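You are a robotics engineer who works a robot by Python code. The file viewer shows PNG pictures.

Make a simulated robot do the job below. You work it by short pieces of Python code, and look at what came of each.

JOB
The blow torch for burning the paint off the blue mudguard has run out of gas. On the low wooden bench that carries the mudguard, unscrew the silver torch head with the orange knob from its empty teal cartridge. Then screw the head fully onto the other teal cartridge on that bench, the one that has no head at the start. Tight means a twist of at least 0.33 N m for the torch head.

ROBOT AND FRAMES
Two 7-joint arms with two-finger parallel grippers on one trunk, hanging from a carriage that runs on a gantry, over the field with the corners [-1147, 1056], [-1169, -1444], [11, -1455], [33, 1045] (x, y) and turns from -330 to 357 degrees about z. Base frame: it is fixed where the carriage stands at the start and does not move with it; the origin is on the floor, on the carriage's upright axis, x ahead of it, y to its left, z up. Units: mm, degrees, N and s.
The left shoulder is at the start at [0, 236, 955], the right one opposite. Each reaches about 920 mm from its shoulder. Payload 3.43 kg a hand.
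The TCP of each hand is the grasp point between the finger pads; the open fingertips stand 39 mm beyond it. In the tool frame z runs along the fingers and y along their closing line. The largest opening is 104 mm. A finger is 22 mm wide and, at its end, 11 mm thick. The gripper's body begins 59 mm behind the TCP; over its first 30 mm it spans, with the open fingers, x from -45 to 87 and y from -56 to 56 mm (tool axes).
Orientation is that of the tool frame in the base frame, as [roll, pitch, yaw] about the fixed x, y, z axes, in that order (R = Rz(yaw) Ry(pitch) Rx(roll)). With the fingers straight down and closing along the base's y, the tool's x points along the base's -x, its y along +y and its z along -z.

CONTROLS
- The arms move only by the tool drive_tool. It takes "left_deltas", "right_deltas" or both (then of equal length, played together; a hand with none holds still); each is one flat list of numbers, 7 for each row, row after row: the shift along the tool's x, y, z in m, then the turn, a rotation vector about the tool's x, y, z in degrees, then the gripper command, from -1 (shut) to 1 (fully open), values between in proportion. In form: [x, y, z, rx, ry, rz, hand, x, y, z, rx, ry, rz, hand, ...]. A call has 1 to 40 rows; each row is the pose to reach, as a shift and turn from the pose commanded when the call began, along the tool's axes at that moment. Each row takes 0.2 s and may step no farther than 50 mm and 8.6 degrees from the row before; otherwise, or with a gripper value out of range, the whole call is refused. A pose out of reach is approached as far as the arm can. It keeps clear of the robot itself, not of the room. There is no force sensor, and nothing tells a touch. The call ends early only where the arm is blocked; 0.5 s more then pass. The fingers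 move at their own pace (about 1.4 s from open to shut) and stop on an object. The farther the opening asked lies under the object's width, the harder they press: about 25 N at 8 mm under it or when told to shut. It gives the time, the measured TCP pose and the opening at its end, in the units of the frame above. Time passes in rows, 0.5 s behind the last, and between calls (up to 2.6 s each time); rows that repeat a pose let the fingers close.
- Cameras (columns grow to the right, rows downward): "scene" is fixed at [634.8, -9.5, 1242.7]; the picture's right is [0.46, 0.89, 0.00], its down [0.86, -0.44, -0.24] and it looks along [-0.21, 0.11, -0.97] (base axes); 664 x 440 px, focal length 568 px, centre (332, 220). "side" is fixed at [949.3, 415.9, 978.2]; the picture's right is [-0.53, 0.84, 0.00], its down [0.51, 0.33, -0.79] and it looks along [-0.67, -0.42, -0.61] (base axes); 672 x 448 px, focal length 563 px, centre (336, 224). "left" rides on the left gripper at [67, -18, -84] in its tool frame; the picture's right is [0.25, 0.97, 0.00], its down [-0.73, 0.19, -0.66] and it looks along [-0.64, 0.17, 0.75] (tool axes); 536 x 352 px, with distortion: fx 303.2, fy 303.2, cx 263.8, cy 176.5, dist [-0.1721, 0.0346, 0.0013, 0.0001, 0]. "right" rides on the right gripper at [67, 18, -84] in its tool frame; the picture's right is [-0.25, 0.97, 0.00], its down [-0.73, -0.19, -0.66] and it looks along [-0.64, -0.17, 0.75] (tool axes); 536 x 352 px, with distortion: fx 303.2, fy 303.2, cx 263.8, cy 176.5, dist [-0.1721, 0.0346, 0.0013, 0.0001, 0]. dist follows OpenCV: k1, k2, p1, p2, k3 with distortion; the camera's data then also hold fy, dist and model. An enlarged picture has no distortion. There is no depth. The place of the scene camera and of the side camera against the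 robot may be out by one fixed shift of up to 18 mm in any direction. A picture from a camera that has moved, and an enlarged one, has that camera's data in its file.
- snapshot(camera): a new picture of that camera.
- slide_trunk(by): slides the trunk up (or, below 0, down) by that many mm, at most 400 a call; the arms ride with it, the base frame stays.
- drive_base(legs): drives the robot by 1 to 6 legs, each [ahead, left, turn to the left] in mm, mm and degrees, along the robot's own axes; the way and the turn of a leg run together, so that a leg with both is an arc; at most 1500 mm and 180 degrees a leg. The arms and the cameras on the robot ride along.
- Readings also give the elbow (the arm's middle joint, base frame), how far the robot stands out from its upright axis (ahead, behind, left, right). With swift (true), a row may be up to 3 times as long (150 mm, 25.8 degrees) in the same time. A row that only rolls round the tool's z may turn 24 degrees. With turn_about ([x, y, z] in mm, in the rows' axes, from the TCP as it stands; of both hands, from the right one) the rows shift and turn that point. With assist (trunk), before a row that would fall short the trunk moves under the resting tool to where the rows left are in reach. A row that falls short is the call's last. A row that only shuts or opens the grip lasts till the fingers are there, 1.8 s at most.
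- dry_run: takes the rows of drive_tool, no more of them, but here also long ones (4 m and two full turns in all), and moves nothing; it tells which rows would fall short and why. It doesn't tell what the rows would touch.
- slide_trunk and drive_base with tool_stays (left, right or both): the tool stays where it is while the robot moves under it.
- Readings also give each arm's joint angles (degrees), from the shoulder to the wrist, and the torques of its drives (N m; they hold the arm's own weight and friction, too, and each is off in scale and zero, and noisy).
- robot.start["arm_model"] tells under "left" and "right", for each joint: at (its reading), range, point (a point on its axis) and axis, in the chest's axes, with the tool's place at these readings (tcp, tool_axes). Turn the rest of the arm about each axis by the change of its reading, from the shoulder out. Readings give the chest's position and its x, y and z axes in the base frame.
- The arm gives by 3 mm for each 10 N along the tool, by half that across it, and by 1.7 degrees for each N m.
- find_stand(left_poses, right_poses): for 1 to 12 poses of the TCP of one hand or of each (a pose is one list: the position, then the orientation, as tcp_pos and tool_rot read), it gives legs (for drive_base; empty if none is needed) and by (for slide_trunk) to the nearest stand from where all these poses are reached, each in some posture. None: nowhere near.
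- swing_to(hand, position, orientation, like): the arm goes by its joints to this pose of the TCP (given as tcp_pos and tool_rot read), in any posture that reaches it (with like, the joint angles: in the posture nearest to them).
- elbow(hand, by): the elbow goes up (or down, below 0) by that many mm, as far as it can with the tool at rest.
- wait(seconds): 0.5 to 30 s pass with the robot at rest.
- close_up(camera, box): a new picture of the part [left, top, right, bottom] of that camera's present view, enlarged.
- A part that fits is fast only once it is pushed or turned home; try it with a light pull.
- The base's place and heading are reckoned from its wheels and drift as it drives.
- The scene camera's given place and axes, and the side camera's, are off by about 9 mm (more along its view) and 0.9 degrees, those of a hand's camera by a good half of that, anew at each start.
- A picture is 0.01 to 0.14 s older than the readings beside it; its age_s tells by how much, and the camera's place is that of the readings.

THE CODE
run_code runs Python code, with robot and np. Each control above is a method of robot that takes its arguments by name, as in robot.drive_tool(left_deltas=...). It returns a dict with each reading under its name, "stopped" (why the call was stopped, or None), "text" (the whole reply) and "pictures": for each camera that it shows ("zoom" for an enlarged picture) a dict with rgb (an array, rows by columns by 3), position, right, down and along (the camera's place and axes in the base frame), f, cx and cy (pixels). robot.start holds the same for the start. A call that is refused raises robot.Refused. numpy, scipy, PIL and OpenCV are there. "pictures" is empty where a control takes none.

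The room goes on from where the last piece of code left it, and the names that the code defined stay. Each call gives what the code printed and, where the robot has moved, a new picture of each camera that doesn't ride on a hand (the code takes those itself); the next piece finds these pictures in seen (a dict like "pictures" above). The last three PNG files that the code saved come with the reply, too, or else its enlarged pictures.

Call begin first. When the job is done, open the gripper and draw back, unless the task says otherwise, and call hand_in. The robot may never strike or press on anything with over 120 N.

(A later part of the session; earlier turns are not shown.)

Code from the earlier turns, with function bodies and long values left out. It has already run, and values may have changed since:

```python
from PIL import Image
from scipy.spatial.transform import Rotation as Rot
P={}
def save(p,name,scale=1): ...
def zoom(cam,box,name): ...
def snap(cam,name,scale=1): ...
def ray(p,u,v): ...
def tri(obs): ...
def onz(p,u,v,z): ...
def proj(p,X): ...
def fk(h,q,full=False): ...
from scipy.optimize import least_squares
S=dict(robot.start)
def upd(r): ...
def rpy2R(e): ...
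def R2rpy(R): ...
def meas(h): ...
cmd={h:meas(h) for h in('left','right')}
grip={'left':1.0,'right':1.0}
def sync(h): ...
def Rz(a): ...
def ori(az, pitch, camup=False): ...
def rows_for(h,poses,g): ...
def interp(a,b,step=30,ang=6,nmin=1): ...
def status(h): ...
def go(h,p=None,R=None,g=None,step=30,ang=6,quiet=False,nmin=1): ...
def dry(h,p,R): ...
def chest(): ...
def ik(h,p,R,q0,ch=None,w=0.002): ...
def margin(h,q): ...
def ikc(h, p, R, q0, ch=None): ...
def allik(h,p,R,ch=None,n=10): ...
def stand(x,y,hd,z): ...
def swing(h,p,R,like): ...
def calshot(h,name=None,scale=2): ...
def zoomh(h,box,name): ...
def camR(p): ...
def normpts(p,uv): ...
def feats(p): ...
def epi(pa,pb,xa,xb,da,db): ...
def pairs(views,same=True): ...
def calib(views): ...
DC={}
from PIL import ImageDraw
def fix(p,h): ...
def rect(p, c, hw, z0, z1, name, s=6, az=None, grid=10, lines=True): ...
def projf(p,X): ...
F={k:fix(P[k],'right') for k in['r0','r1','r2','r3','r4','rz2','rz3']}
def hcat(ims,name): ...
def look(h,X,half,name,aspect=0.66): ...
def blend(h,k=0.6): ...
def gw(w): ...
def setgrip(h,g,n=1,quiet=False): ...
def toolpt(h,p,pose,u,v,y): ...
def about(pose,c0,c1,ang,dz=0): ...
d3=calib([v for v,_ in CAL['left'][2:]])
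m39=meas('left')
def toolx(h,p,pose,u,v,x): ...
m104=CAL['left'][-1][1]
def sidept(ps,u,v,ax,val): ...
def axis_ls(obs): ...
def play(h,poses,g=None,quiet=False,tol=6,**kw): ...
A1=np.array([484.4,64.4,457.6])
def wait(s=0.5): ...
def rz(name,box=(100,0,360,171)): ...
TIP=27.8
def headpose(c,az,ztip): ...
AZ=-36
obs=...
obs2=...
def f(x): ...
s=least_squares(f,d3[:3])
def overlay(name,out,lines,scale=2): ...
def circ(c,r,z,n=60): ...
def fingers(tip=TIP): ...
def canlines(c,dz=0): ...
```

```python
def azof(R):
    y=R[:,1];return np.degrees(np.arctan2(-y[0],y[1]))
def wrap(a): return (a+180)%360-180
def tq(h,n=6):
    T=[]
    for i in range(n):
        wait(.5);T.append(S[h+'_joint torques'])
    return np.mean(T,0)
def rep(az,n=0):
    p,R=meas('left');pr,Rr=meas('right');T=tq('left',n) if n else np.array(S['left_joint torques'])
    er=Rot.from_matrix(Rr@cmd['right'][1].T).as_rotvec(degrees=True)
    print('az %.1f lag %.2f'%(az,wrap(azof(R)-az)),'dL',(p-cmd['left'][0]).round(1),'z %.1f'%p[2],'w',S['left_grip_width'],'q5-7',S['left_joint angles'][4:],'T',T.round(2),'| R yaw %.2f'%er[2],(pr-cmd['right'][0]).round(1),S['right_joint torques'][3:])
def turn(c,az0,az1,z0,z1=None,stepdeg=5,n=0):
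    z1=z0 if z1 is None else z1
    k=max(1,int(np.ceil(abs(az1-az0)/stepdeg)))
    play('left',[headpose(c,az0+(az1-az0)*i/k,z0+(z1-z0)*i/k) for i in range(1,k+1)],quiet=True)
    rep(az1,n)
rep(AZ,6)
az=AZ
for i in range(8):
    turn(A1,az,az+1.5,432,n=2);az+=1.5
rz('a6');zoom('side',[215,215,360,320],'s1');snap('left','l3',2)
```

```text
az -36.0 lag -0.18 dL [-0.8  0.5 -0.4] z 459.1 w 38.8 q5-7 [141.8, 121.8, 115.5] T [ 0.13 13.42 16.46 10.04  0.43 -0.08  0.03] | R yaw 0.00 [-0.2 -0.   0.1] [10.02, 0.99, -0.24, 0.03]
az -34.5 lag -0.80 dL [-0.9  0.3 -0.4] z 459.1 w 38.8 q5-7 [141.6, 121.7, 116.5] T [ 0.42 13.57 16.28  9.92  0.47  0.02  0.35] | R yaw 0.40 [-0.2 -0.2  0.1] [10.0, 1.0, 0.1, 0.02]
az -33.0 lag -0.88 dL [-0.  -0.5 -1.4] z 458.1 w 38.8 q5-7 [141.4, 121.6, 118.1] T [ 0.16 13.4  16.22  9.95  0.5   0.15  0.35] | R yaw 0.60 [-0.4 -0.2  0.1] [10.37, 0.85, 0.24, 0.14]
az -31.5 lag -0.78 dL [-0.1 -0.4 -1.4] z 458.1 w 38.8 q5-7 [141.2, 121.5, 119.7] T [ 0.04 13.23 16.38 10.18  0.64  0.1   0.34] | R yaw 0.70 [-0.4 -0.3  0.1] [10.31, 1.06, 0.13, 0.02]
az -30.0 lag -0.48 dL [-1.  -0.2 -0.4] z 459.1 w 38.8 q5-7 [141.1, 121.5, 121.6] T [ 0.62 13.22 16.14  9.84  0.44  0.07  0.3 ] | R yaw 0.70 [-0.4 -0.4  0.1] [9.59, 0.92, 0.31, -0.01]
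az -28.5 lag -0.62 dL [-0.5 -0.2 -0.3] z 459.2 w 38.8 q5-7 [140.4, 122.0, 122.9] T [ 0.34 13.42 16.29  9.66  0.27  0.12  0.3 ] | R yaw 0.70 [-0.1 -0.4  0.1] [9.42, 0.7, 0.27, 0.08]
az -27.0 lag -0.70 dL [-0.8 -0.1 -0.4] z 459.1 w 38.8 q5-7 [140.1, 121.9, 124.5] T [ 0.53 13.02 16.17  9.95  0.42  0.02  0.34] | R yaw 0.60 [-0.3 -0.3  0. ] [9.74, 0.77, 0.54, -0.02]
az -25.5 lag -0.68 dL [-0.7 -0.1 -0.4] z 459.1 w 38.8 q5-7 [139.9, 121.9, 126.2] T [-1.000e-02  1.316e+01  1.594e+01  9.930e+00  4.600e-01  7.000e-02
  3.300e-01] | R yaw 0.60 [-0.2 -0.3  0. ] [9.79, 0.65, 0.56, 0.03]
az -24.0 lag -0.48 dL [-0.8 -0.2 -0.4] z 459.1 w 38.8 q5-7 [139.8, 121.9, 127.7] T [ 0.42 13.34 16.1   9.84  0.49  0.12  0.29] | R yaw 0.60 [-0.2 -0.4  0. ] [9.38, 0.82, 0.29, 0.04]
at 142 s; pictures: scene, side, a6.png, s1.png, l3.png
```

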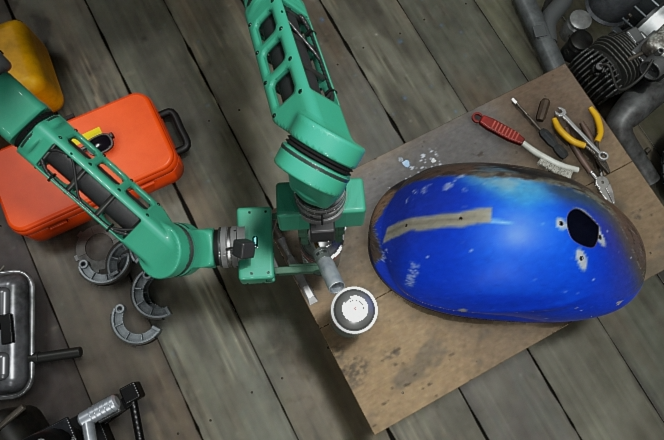

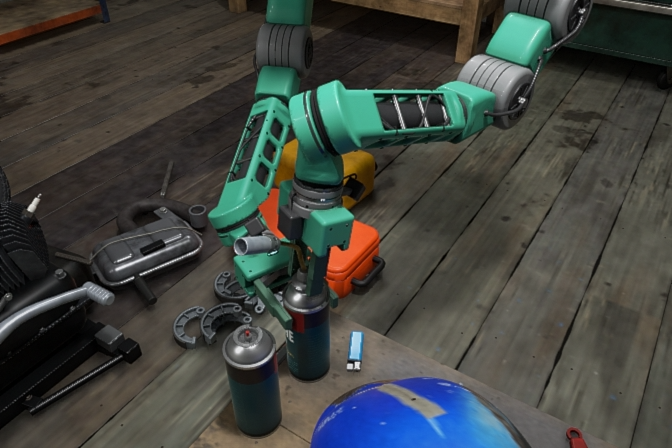

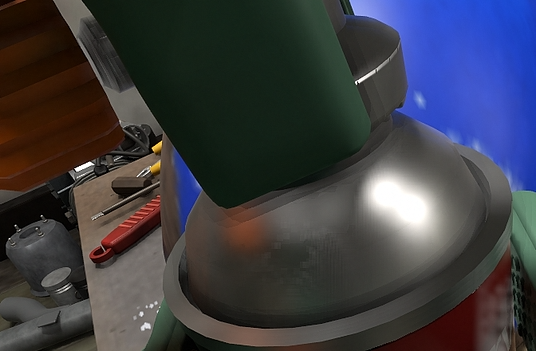

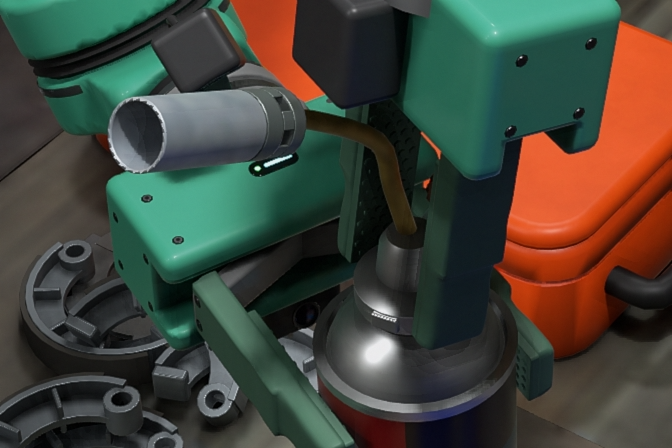

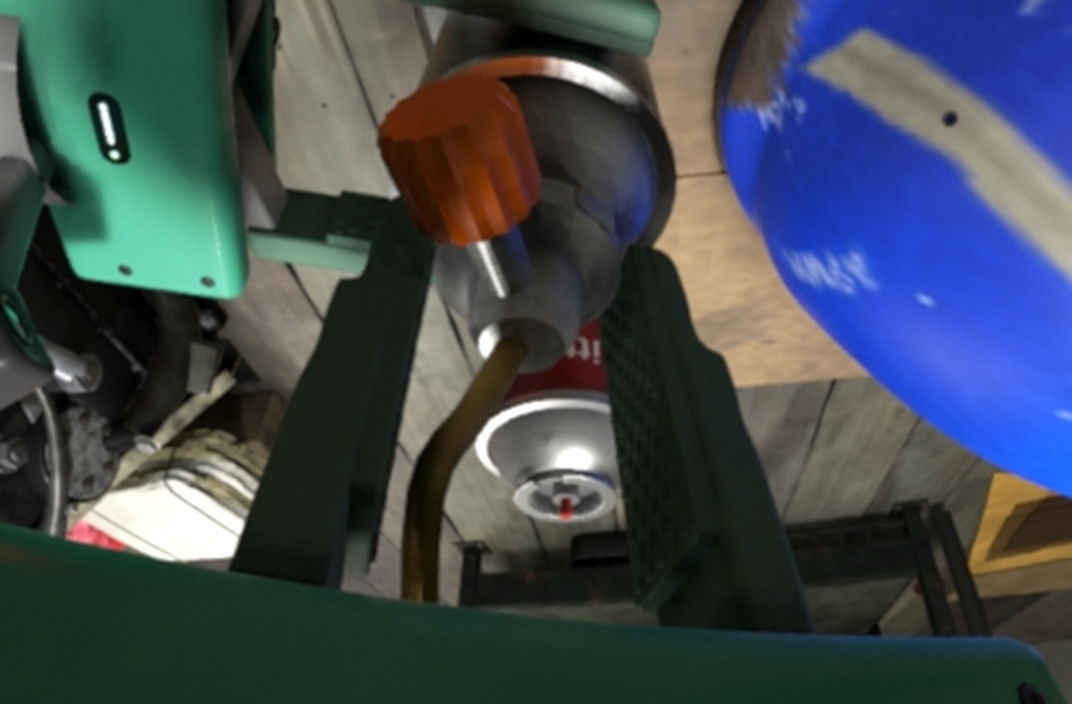

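```python
np.set_printoptions(suppress=True,linewidth=200)
for i in range(8):
    turn(A1,az,az+5,432.1+0.02*i,stepdeg=2.5,n=2);az+=5
rz('a6');zoom('side',[215,215,360,320],'s1');snap('left','l3',2)
```

```text
az -19.0 lag -0.33 dL [-0.5  0.4 -0.5] z 459.1 w 38.8 q5-7 [139.1, 121.5, 133.3] T [ 0.37 13.22 16.14  9.95  0.28 -0.02  0.24] | R yaw 0.50 [ 0.  -0.1  0. ] [9.58, 0.89, 0.19, 0.04]
az -14.0 lag -0.32 dL [-0.6  0.3 -0.5] z 459.1 w 38.8 q5-7 [138.2, 121.6, 138.5] T [ 0.76 13.32 16.06  9.96  0.21 -0.12  0.22] | R yaw 0.30 [-0.1 -0.1  0. ] [9.74, 0.79, 0.38, 0.0]
az -9.0 lag -0.43 dL [-0.5  0.4 -0.5] z 459.1 w 38.8 q5-7 [137.1, 121.8, 143.6] T [ 0.15 13.12 16.06  9.91  0.18 -0.02  0.11] | R yaw 0.40 [ 0.  -0.1  0. ] [9.85, 0.66, 0.31, 0.07]
az -4.0 lag -0.43 dL [ 0.6 -1.  -0.9] z 458.7 w 38.8 q5-7 [136.2, 122.1, 148.6] T [ 0.04 12.94 16.04  9.95  0.5   0.22  0.08] | R yaw 0.41 [-0.2 -0.1  0. ] [9.85, 0.87, 0.46, 0.07]
az 1.0 lag -0.12 dL [ 0.6 -1.  -0.9] z 458.7 w 38.8 q5-7 [135.0, 122.5, 153.9] T [ 0.17 12.46 15.8   9.86  0.38  0.27  0.04] | R yaw 0.31 [-0.2 -0.1  0. ] [9.79, 0.89, 0.37, 0.09]
az 6.0 lag -0.22 dL [ 0.1 -1.  -0.9] z 458.8 w 38.8 q5-7 [133.9, 123.0, 158.7] T [ 0.11 12.98 16.02 10.19  0.52  0.44  0.07] | R yaw 0.21 [-0.5 -0.1  0.1] [9.77, 0.86, 0.72, 0.11]
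az 11.0 lag 0.00 dL [-0.5  0.   0.5] z 460.2 w 38.8 q5-7 [132.6, 123.8, 163.4] T [-0.43 13.06 15.86  9.98  0.74  0.22  0.1 ] | R yaw 0.20 [-0.2 -0.4  0. ] [9.89, 0.81, 0.35, 0.04]
az 16.0 lag -0.12 dL [-0.1  0.4  0.5] z 460.2 w 38.8 q5-7 [131.4, 124.8, 167.9] T [-0.99 13.6  15.9   9.72  0.97  0.27  0.08] | R yaw 0.10 [ 0.1 -0.2  0. ] [10.14, 0.68, 0.33, 0.01]
at 156 s; pictures: scene, side, a6.png, s1.png, l3.png
```

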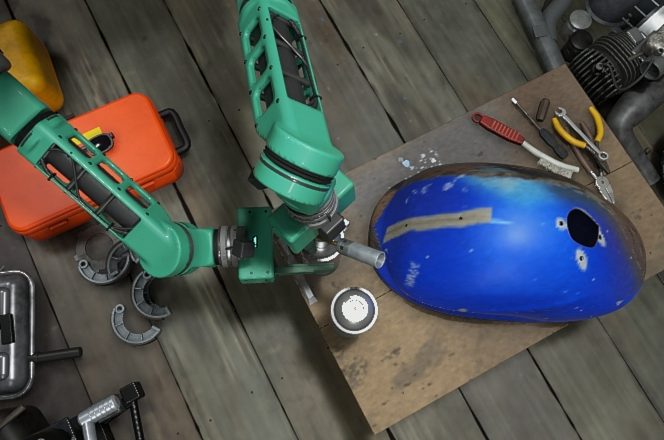

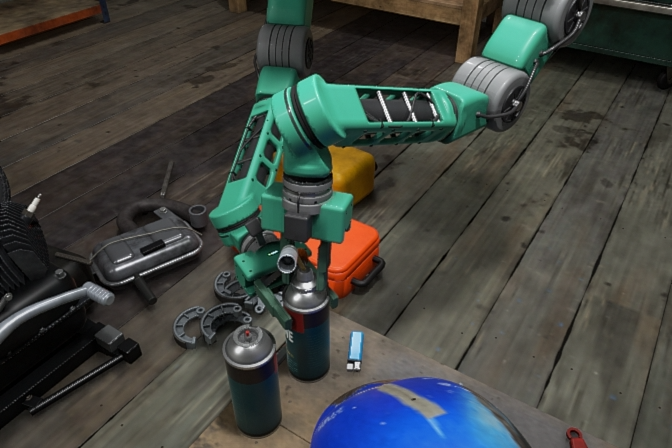

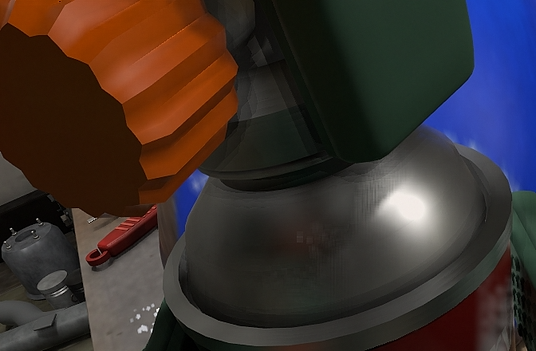

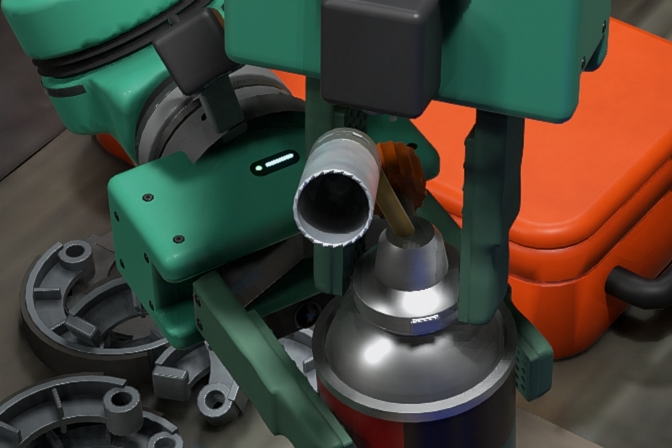

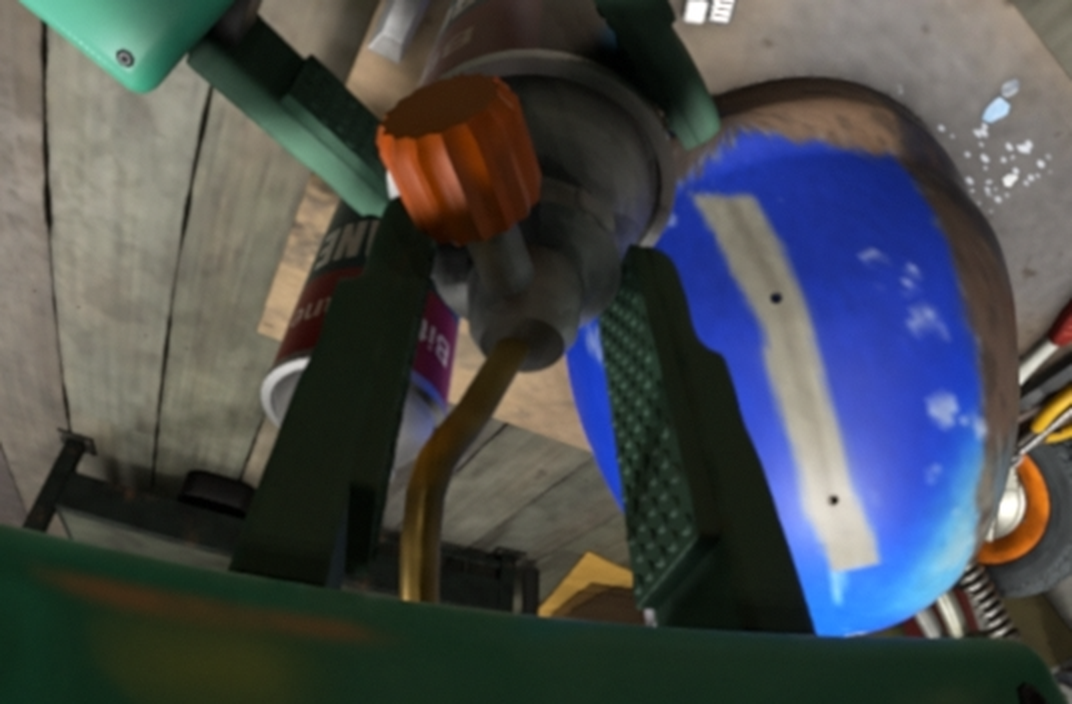

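```python
def pull(c,az,z,dz=2.0):
    t0=tq('left',3);r0=tq('right',2);z0=meas('left')[0][2];p0=rz('p0')
    play('left',[headpose(c,az,z+dz/2),headpose(c,az,z+dz)],quiet=True);t1=tq('left',3);r1=tq('right',2);z1=meas('left')[0][2];p1=rz('p1')
    print('pull',dz,'dz %.1f'%(z1-z0),'dT left',(t1-t0).round(2),'right',(r1-r0).round(2))
    hcat([Image.open('p0.png'),Image.open('p1.png')],'o1')
pull(A1,az,432.3,2.5)
play('left',[headpose(A1,az,432.3)],quiet=True)
def dryposes(h,ps):
    r=robot.dry_run(**{h+'_deltas':rows_for2(h,ps,grip[h])});print(r['text'])
def rows_for2(h,poses,g):
    # rotation vectors kept continuous past 180 degrees
    p0,R0=cmd[h];out=[];prev=np.zeros(3)
    for p,R in poses:
        v=Rot.from_matrix(R0.T@R).as_rotvec(degrees=True);n=np.linalg.norm(v)
        if n>1e-6: v=min([v+360*k*v/n for k in(-1,0,1)],key=lambda x:np.linalg.norm(x-prev))
        prev=v;out+=list(R0.T@(p-p0)/1000)+list(v)+[g]
    return [float(x) for x in out]
dryposes('left',[headpose(A1,az+4*i,432.3) for i in range(1,16)])
dryposes('left',[headpose(A1,az-10*i,432.3) for i in range(1,39)])
```

```text
pull 2.5 dz 0.2 dT left [ 0.81  2.19  2.72  1.8  -0.69 -0.38 -0.04] right [ 0.56 -2.02 -0.89 -0.86 -0.25  0.21  0.1 ]
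left hand would fall short: row 5, 6, 7, 8, 9, 10, 11, 12, 13, 14, 15 (row 5: joint 7 at its end (1 is at the shoulder); short by 1.0 mm and 6.0 degrees; another posture of the arm reaches the last pose; with assist the robot looks for a place from which the rows are in reach)
every row is in reach
at 162 s; pictures: scene, side, p0.png, p1.png, o1.png
```

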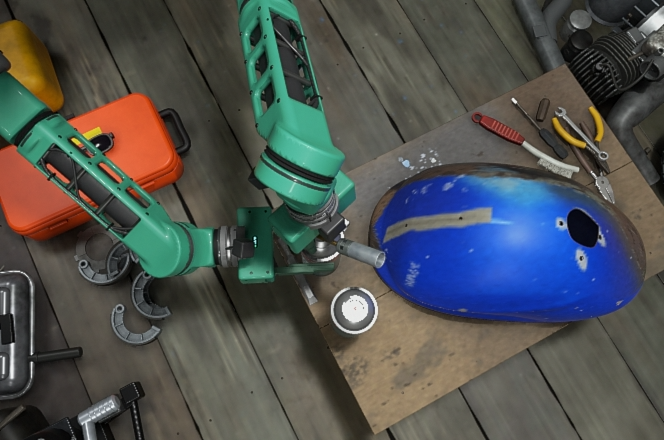

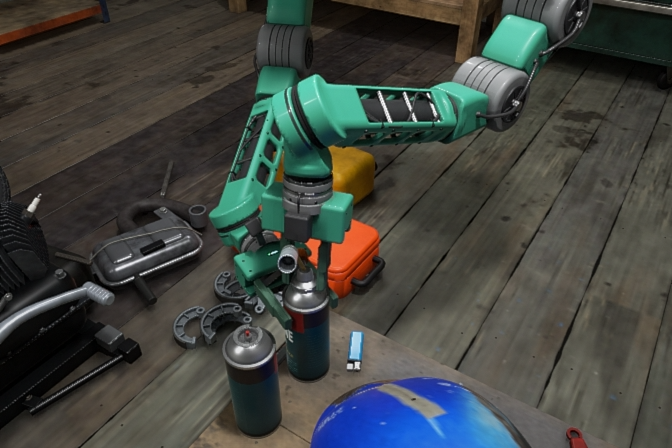

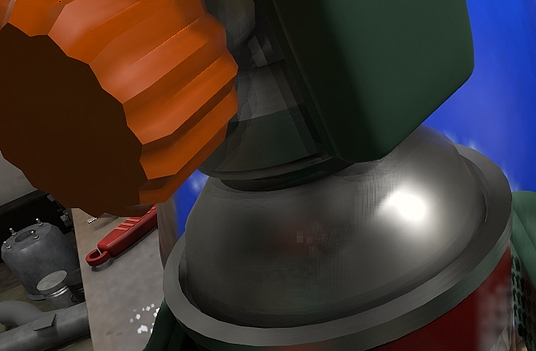

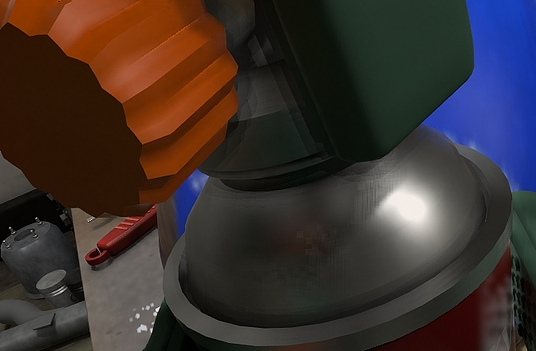

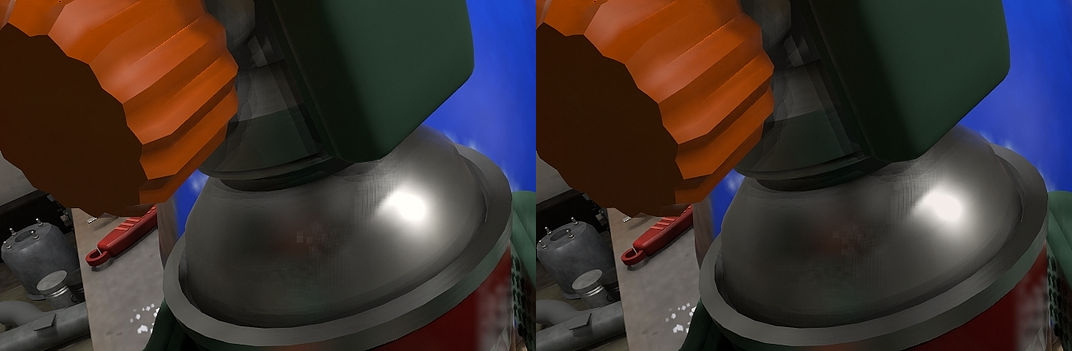

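```python
def regrip_dry(c,az0,az1,z,zh=545):
    n=int(np.ceil(abs(az1-az0)/14))
    ps=[headpose(c,az0,z+(zh-z)*t) for t in(.33,.66,1)]+[headpose(c,az0+(az1-az0)*i/n,zh) for i in range(1,n+1)]+[headpose(c,az1,zh+(z-zh)*t) for t in np.linspace(0,1,6)[1:]]
    dryposes('left',ps)
regrip_dry(A1,az,az-360,432.3)
print(S['chest position'])
```

```text
left hand would fall short: row 28 (row 28: joint 3, 7 at its end (1 is at the shoulder); short by 3.0 mm and 9.0 degrees; another posture of the arm reaches the last pose; with assist the robot looks for a place from which the rows are in reach)
[19.0, -49.6, 864.0]
at 162 s; pictures: scene, side
```

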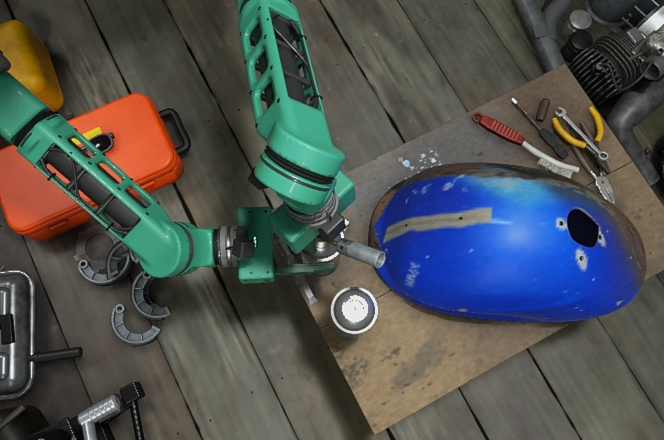

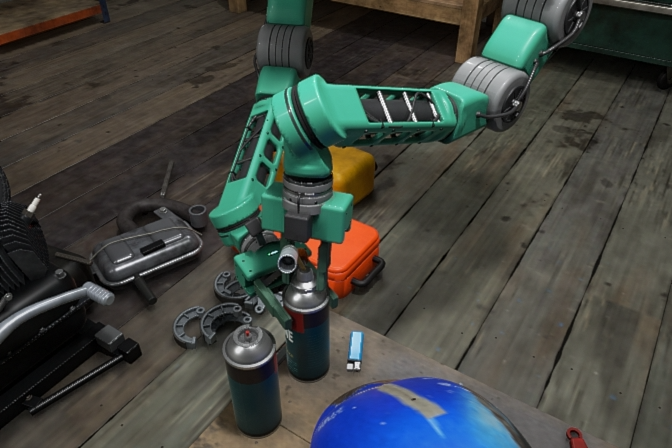

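```python
turn(A1,az,28,432.3,432.5,stepdeg=2,n=2);az=28
def regrip_path(c,az0,az1,z,zh=540,lag=14):
    s=np.sign(az1-az0);am=az1-s*lag;n=int(np.ceil(abs(am-az0)/8))
    up=[headpose(c,az0,z+(zh-z)*t) for t in(.08,.2,.4,.6,.8,1)]
    rot=[headpose(c,az0+(am-az0)*i/n,zh) for i in range(1,n+1)]
    dn=[headpose(c,am+(az1-am)*t,zh+(480-zh)*t) for t in np.linspace(0,1,6)[1:]]
    return up,rot,dn
up,rot,dn=regrip_path(A1,az,az-360,432.5)
dryposes('left',up[2::3]+rot[1::2]+rot[-1:]+dn+[headpose(A1,az-360,432.5)])
```

```text
az 28.0 lag -0.35 dL [-0.2 -0.3 -0.4] z 459.6 w 38.8 q5-7 [124.2, 133.8, 173.7] T [ 0.5  14.06 15.6   9.84  0.12 -0.1   0.02] | R yaw 0.11 [ 0.1 -0.5  0. ] [9.58, 0.71, 0.2, 0.07]
left hand would fall short: row 29 (row 29: joint 3, 7 at its end (1 is at the shoulder); short by 11.0 mm and 3.0 degrees; another posture of the arm reaches the last pose; with assist the robot looks for a place from which the rows are in reach)
at 164 s; pictures: scene, side
```

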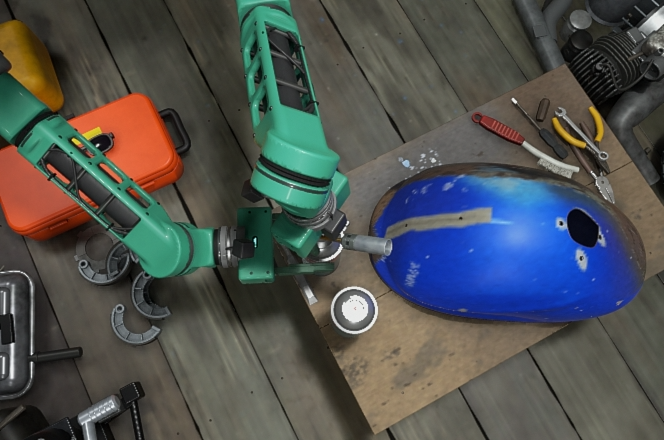

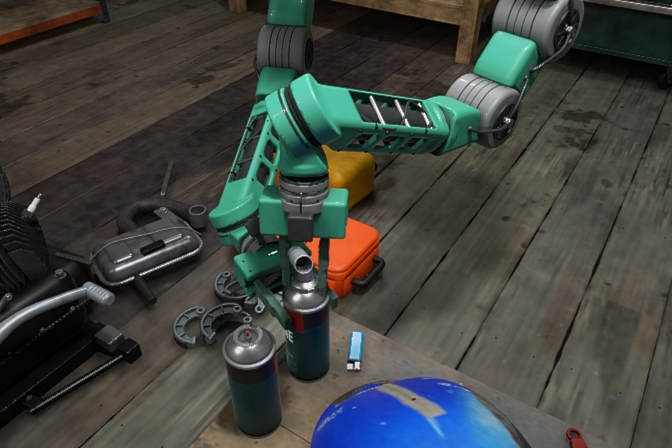

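```python
def ik_q3(h,p,R,q0,q3,ch=None):
    c,C=chest() if ch is None else ch
    pl=C.T@(np.array(p,float)-c);Rl=C.T@R
    def f(q):
        a,B=fk(h,q);return np.r_[a-pl,200*Rot.from_matrix(B@Rl.T).as_rotvec(),q[2]-q3]
    s=least_squares(f,q0,max_nfev=50);return s.x.round(0),round(float(np.linalg.norm(s.fun)),1)
q0=np.array(S['left_joint angles']);print(q0,S['chest position'],S['left_elbow'])
for z in(540,510,480,450,432):
    print(z,[ik_q3('left',*headpose(A1,az,z),np.r_[q0[:2],q3,q0[3:]],q3) for q3 in(60,93)])
print('trunk +40')
for z in(540,480,432):
    print(z,[ik_q3('left',*headpose(A1,az,z),np.r_[q0[:2],q3,q0[3:]],q3,stand(19,-50,0,904)) for q3 in(10,60,93)])
```

```text
[-17.5  -6.7  35.7  83.  124.2 133.8 173.7] [17.9, -50.3, 848.9] [107.2, 160.0, 563.5]
540 [(array([-18., -11.,  60.,  73., 107., 155., 156.]), 0.0), (array([-18., -26.,  93.,  45., 124., 133., 174.]), 0.0)]
510 [(array([-18., -14.,  60.,  71., 115., 145., 165.]), 0.0), (array([-18., -28.,  93.,  43., 129., 126., 179.]), 0.0)]
480 [(array([-18., -16.,  60.,  69., 122., 136., 172.]), 0.0), (array([-18., -30.,  93.,  40., 133., 120., 184.]), 0.0)]
450 [(array([-18., -18.,  60.,  67., 127., 129., 177.]), 0.0), (array([-18., -31.,  93.,  37., 136., 113., 188.]), 0.0)]
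432 [(array([-18., -18.,  60.,  65., 130., 125., 180.]), 0.0), (array([-18., -31.,  93.,  34., 138., 109., 190.]), 0.0)]
trunk +40
540 [(array([-18.,  10.,  10., 103., 104., 158., 153.]), 0.0), (array([-18., -16.,  60.,  70., 121., 138., 171.]), 0.0), (array([-18., -30.,  93.,  41., 132., 121., 183.]), 0.0)]
480 [(array([-18.,   6.,  10.,  99., 121., 138., 171.]), 0.0), (array([-18., -19.,  60.,  65., 131., 123., 182.]), 0.0), (array([-18., -31.,  93.,  33., 139., 108., 191.]), 0.0)]
432 [(array([-18.,   4.,  10.,  94., 129., 126., 180.]), 0.0), (array([-18., -20.,  60.,  59., 137., 113., 188.]), 0.0), (array([-18., -30.,  93.,  25., 144.,  98., 197.]), 0.0)]
at 164 s; pictures: none, as the robot has not moved
```

```python
setgrip('left',gw(46),1,True);setgrip('left',gw(58),1,True)
up,rot,dn=regrip_path(A1,az,-318,432.5,540,12)
play('left',up,quiet=True);wait();blend('left',.4);status('left')
for i in range(0,len(rot),15): play('left',rot[i:i+15],quiet=True)
wait();blend('left',.6);status('left')
play('left',dn,quiet=True);wait();blend('left',.5);status('left');az=-318
snap('left','l3',2);zoom('side',[215,190,380,320],'s1')
```

```text
left t 167.9 pos [482.3  64.4 567.8] rot [-179.7, 8.7, -152.0] w 58.0 err [0.2 0.8 0.2] [-0.24  0.08 -0.03] 
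   q [-17.4, -7.8, 53.8, 77.5, 102.8, 159.8, 151.5] tq [0.3, 15.49, 16.21, 9.46, 0.3, -0.31, 0.05] elbow [133.4, 150.4, 604.3]
left t 178.2 pos [483.4  61.8 568.4] rot [-179.8, 8.9, -126.2] w 58.0 err [ 0.3 -0.1  0.4] [-0.08 -0.04 -0.09] 
   q [-18.7, -23.0, 96.3, 36.1, 120.6, 135.3, -160.8] tq [0.12, 14.57, 18.25, 9.93, 0.15, -0.22, 0.05] elbow [110.0, 153.8, 689.2]
left t 180.1 pos [481.2  62.7 508. ] rot [180.0, 8.8, -137.8] w 58.0 err [-0.5  0.1  0.3] [-0.07  0.07  0.1 ] 
   q [-18.3, -27.0, 90.0, 40.8, 129.3, 123.5, -164.1] tq [0.31, 13.51, 18.23, 10.22, 0.24, -0.24, 0.05] elbow [99.3, 161.0, 664.1]
at 180 s; pictures: scene, side, l3.png, s1.png
```

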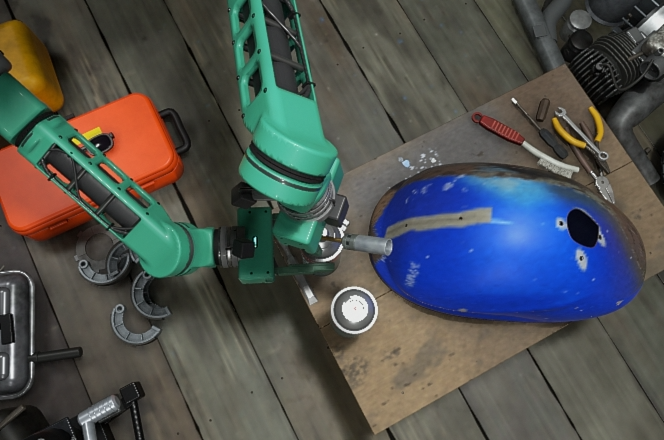

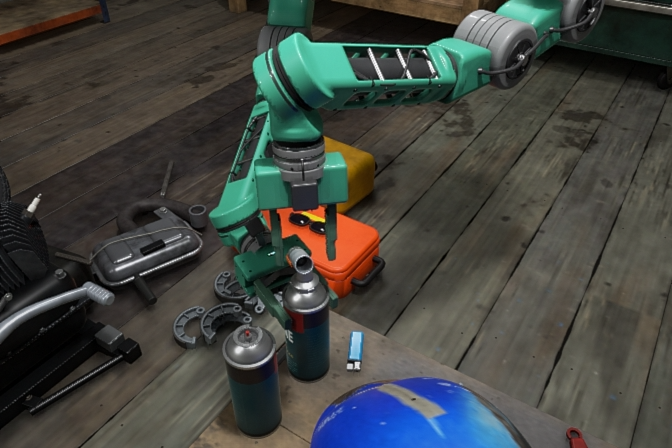

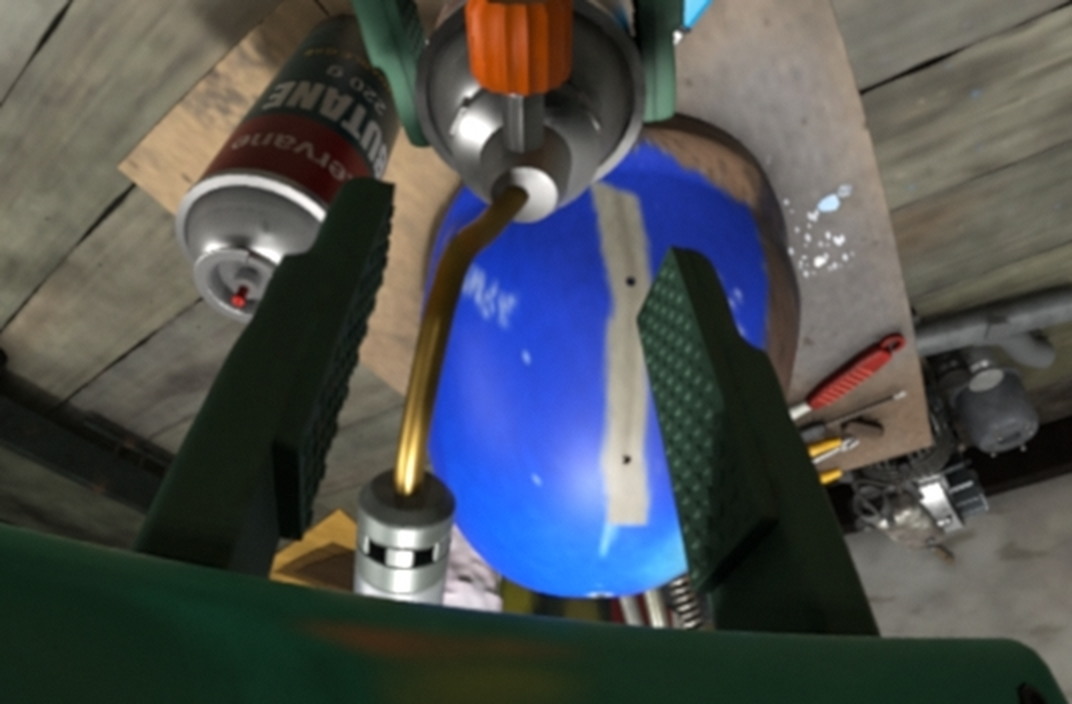

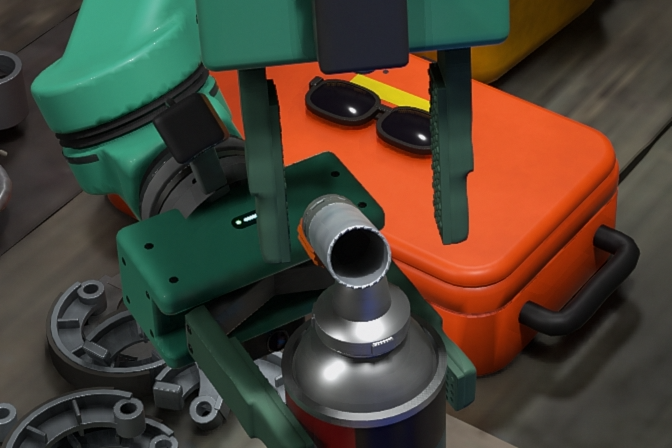

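```python
play('left',[headpose(A1,-318-8*t,480+(442-480)*t) for t in np.linspace(0,1,6)[1:]],quiet=True);az=-326;wait();blend('left',.5)
setgrip('left',gw(50),1,True)
go('left',*headpose(A1,az,431.8),step=3);wait()
setgrip('left',gw(44),1,True);setgrip('left',-1,3,True);rep(az,3)
rz('a6');snap('left','l3',2)
```

```text
left t 183.9 pos [483.   64.4 459.7] rot [180.0, 9.2, -145.9] w 50.1 err [1.  1.6 0.4] [ 0.11 -0.17  0.1 ] 
   q [-18.0, -27.9, 84.7, 42.1, 135.0, 114.2, -166.4] tq [0.13, 13.69, 18.1, 10.0, 0.32, -0.36, 0.06] elbow [92.4, 160.2, 648.0]
az -326.0 lag 0.00 dL [0.8 0.7 0.2] z 459.5 w 38.6 q5-7 [135.0, 114.1, -166.3] T [ 0.57 13.15 18.02 10.02  0.04 -0.17  0.02] | R yaw 0.10 [-1.2  0.2 -1.3] [9.89, 0.92, -0.17, 0.06]
at 188 s; pictures: scene, side, a6.png, l3.png
```

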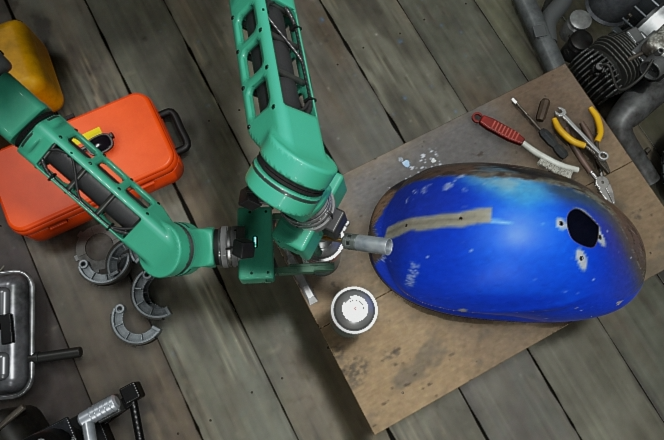

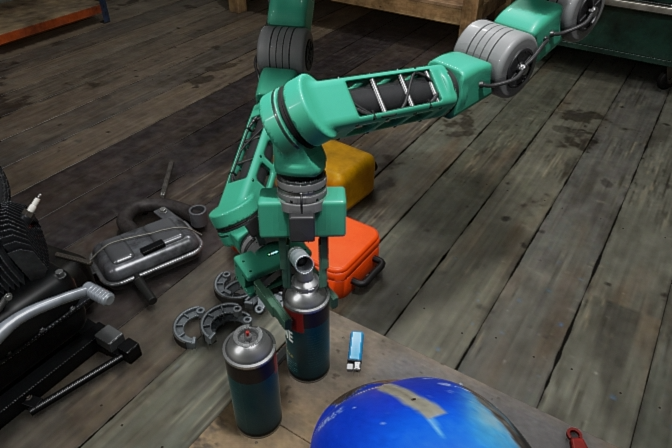

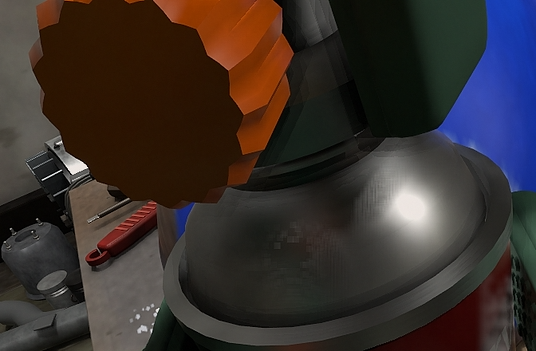

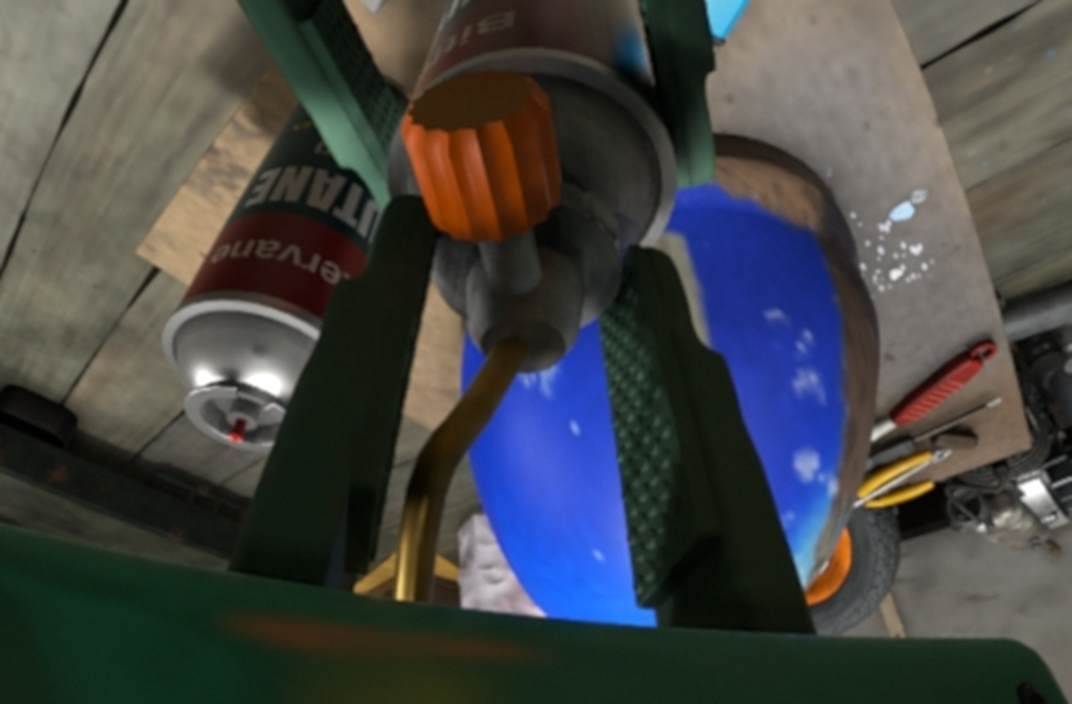

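```python
zc=432.6;ims=[]
def pulltest(c,az,z,dz=2.5):
    t0=tq('left',2);r0=tq('right',1)
    play('left',[headpose(c,az,z+dz)],quiet=True);t1=tq('left',2);r1=tq('right',1);rz('p1')
    print('   pull dT left',(t1-t0)[1:4].round(2),'right',(r1-r0)[1:4].round(2))
    return (t1-t0)[3]
for i in range(5):
    turn(A1,az,az+30,zc,zc+.12,stepdeg=5,n=2);az+=30;zc+=.12
    dt=pulltest(A1,az,zc);ims.append(Image.open('p1.png').copy())
    if dt<0.8: break
    play('left',[headpose(A1,az,zc)],quiet=True)
hcat(ims[-3:],'o1');snap('left','l3',2)
```

```text
az -296.0 lag -0.17 dL [ 0.3 -0.1 -0.4] z 459.8 w 38.6 q5-7 [129.3, 121.4, -140.4] T [ 0.26 14.87 18.52 10.49  0.15 -0.3   0.03] | R yaw 0.00 [-1.3  0.1 -1.3] [9.89, 0.7, -0.09, 0.01]
   pull dT left [-0.43 -0.57 -0.46] right [-0.54  0.4   0.21]
at 195 s; pictures: scene, side, p1.png, o1.png, l3.png
```

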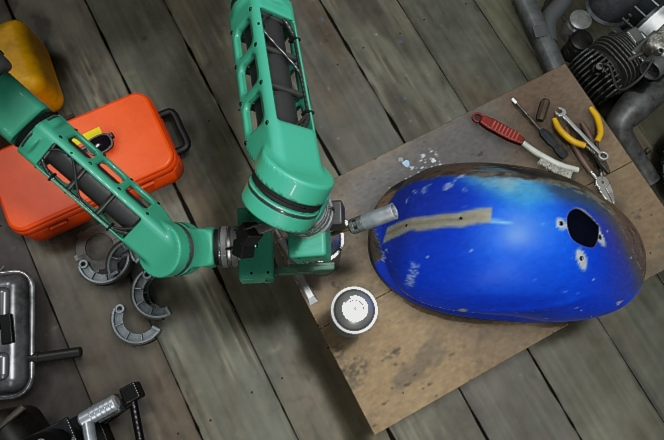

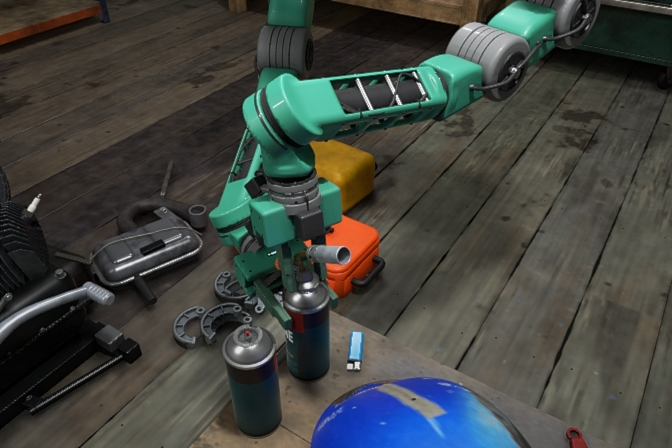

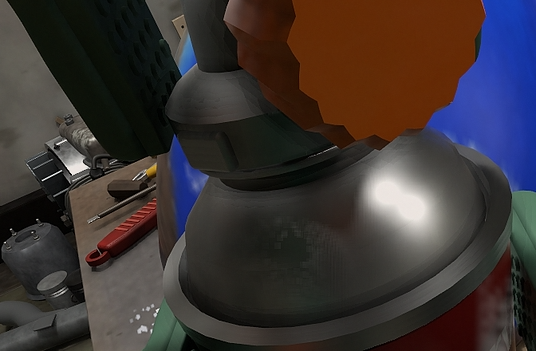

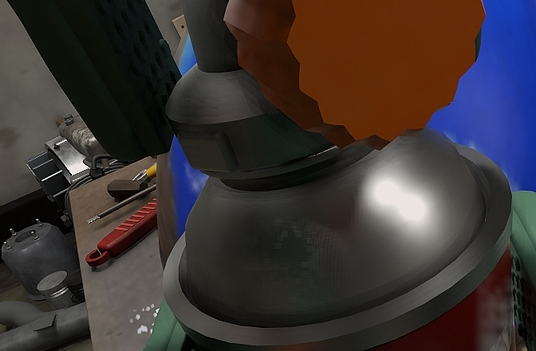

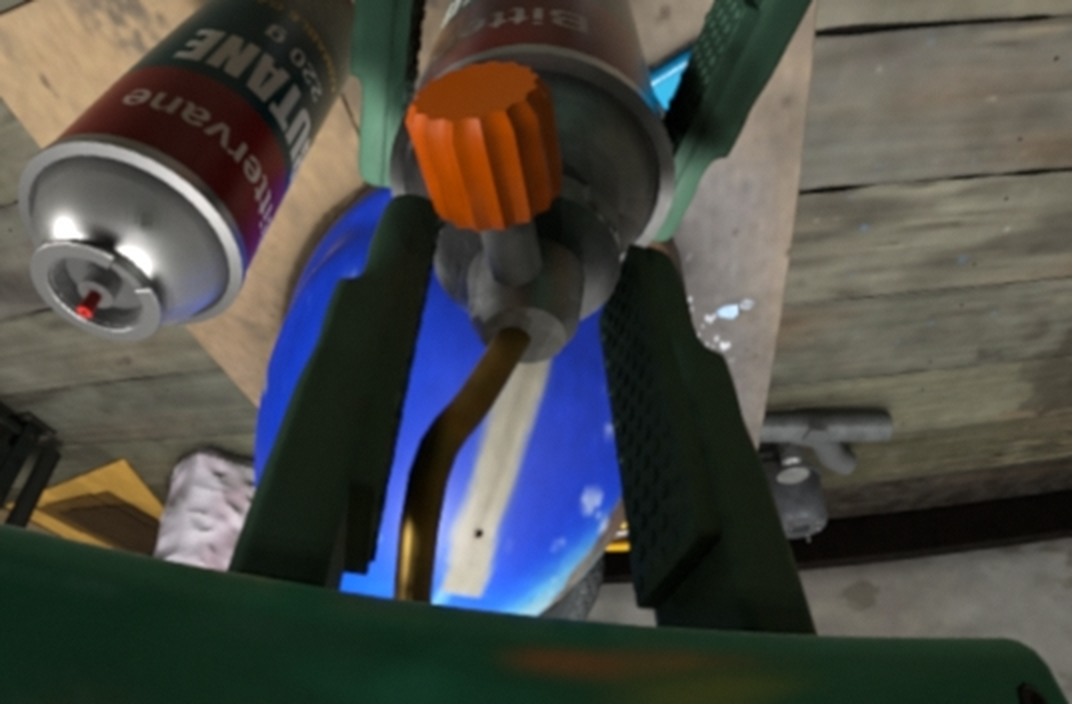

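```python
status('left');print(grip,az,zc)
rz('a7',(60,0,330,177));overlay('a7','o1',fingers(27.8)+canlines(A1))
zoom('side',[270,250,345,310],'s1')
zoomh('left',[170,20,370,200],'lz1')
```

```text
left t 195.2 pos [482.4  62.  462.3] rot [179.9, 9.0, -116.2] w 38.6 err [-0.8  0.2 -0.4] [ 0.04  0.09 -0.18] 
   q [-18.9, -21.5, 80.7, 40.3, 129.1, 121.7, -140.6] tq [0.12, 14.77, 17.95, 9.98, 0.09, -0.12, -0.02] elbow [110.3, 152.3, 648.8]
{'left': -1, 'right': -1} -296 432.72
at 195 s; pictures: o1.png, s1.png, lz1.png
```

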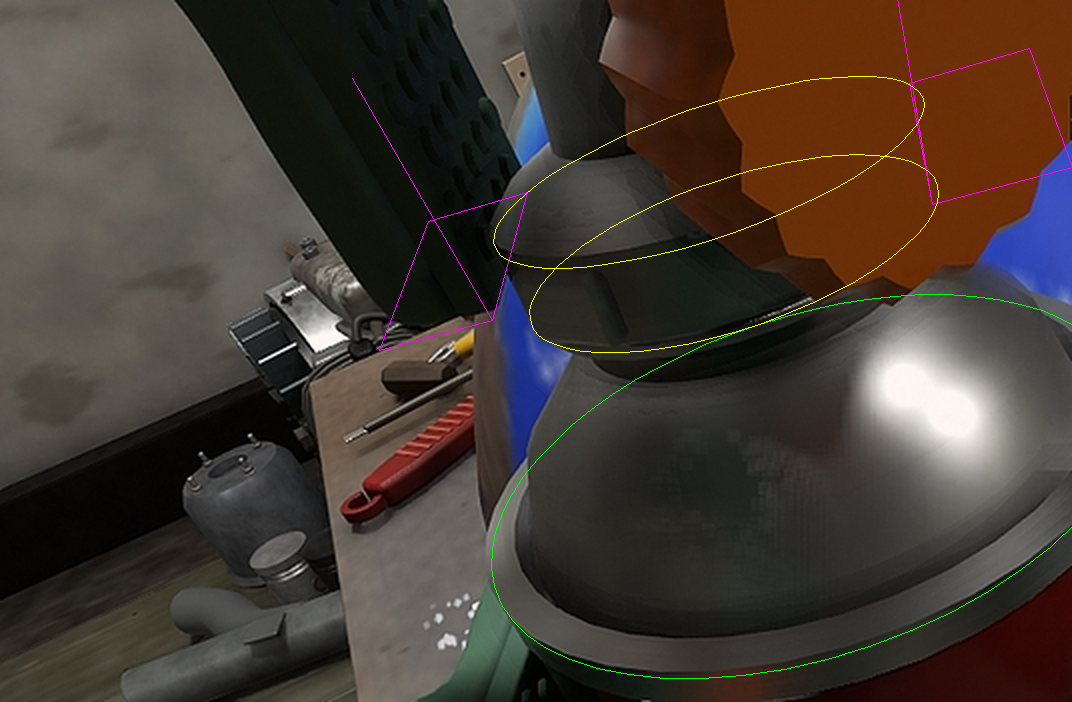

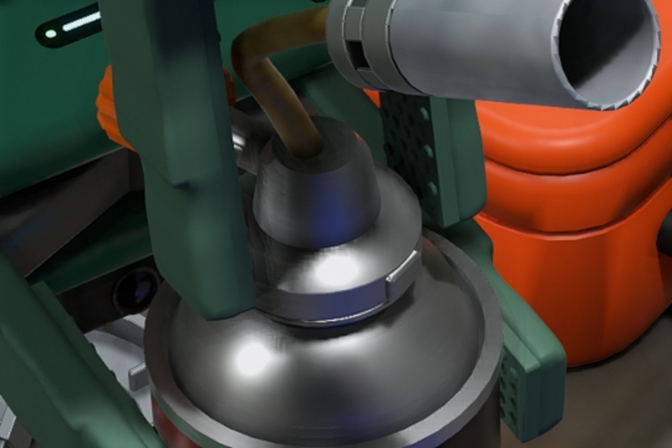

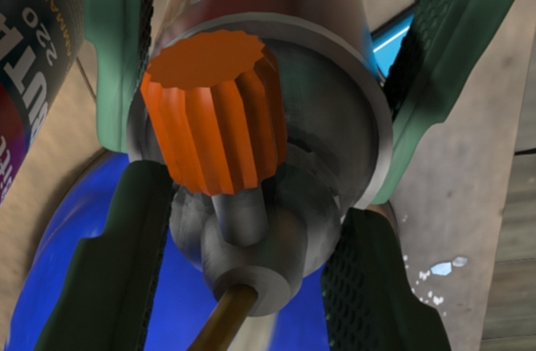

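```python
setgrip('left',gw(48),1,True)
go('left',*headpose(A1,az,429.8),step=3);wait()
setgrip('left',gw(43),1,True);setgrip('left',-1,5,True);rep(az,4)
zoomh('left',[170,20,370,200],'lz1');rz('a7',(60,0,330,177))
for z in(430.8,431.8,432.8):
    play('left',[headpose(A1,az,z)],quiet=True);rep(az,4)
zoomh('left',[170,20,370,200],'lz2');rz('a8',(60,0,330,177))
hcat([Image.open('lz1.png'),Image.open('lz2.png')],'o1');hcat([Image.open('a7.png'),Image.open('a8.png')],'o2');zoom('side',[270,250,345,310],'s1')
```

```text
left t 196.7 pos [483.6  62.  456.3] rot [179.9, 9.0, -116.2] w 48.0 err [ 0.4  0.2 -1. ] [ 0.04  0.09 -0.18] 
   q [-18.9, -21.4, 80.0, 40.4, 129.5, 120.9, -140.0] tq [0.41, 14.11, 18.12, 10.23, 0.29, -0.36, 0.07] elbow [112.8, 154.5, 648.0]
az -296.0 lag -0.18 dL [ 0.3  0.4 -1.5] z 455.8 w 38.8 q5-7 [129.6, 120.8, -140.1] T [ 0.15 14.64 18.08 10.08  0.21 -0.2   0.02] | R yaw 0.20 [-1.3  0.1 -1.3] [9.89, 0.79, -0.16, 0.05]
az -296.0 lag -0.18 dL [ 0.2 -0.2 -1.9] z 456.4 w 38.8 q5-7 [129.5, 120.9, -140.0] T [-0.4  14.66 18.21 10.25  0.5   0.06  0.03] | R yaw 0.20 [-1.4 -0.2 -1.2] [10.11, 0.78, 0.0, 0.05]
az -296.0 lag -0.18 dL [ 0.   0.7 -1.6] z 457.7 w 38.8 q5-7 [129.4, 121.0, -140.1] T [-0.12 14.72 18.33 10.32  0.36 -0.06  0.04] | R yaw -0.10 [-1.3 -0.1 -1.3] [10.23, 0.68, -0.05, 0.03]
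az -296.0 lag -0.18 dL [ 0.2 -0.7 -2.3] z 458.0 w 38.8 q5-7 [129.4, 121.2, -140.3] T [ 0.22 15.1  18.65 10.58  0.16 -0.29  0.02] | R yaw 0.10 [-1.2 -0.  -1.3] [9.98, 0.7, -0.14, 0.03]
at 209 s; pictures: scene, side, o1.png, o2.png, s1.png
```

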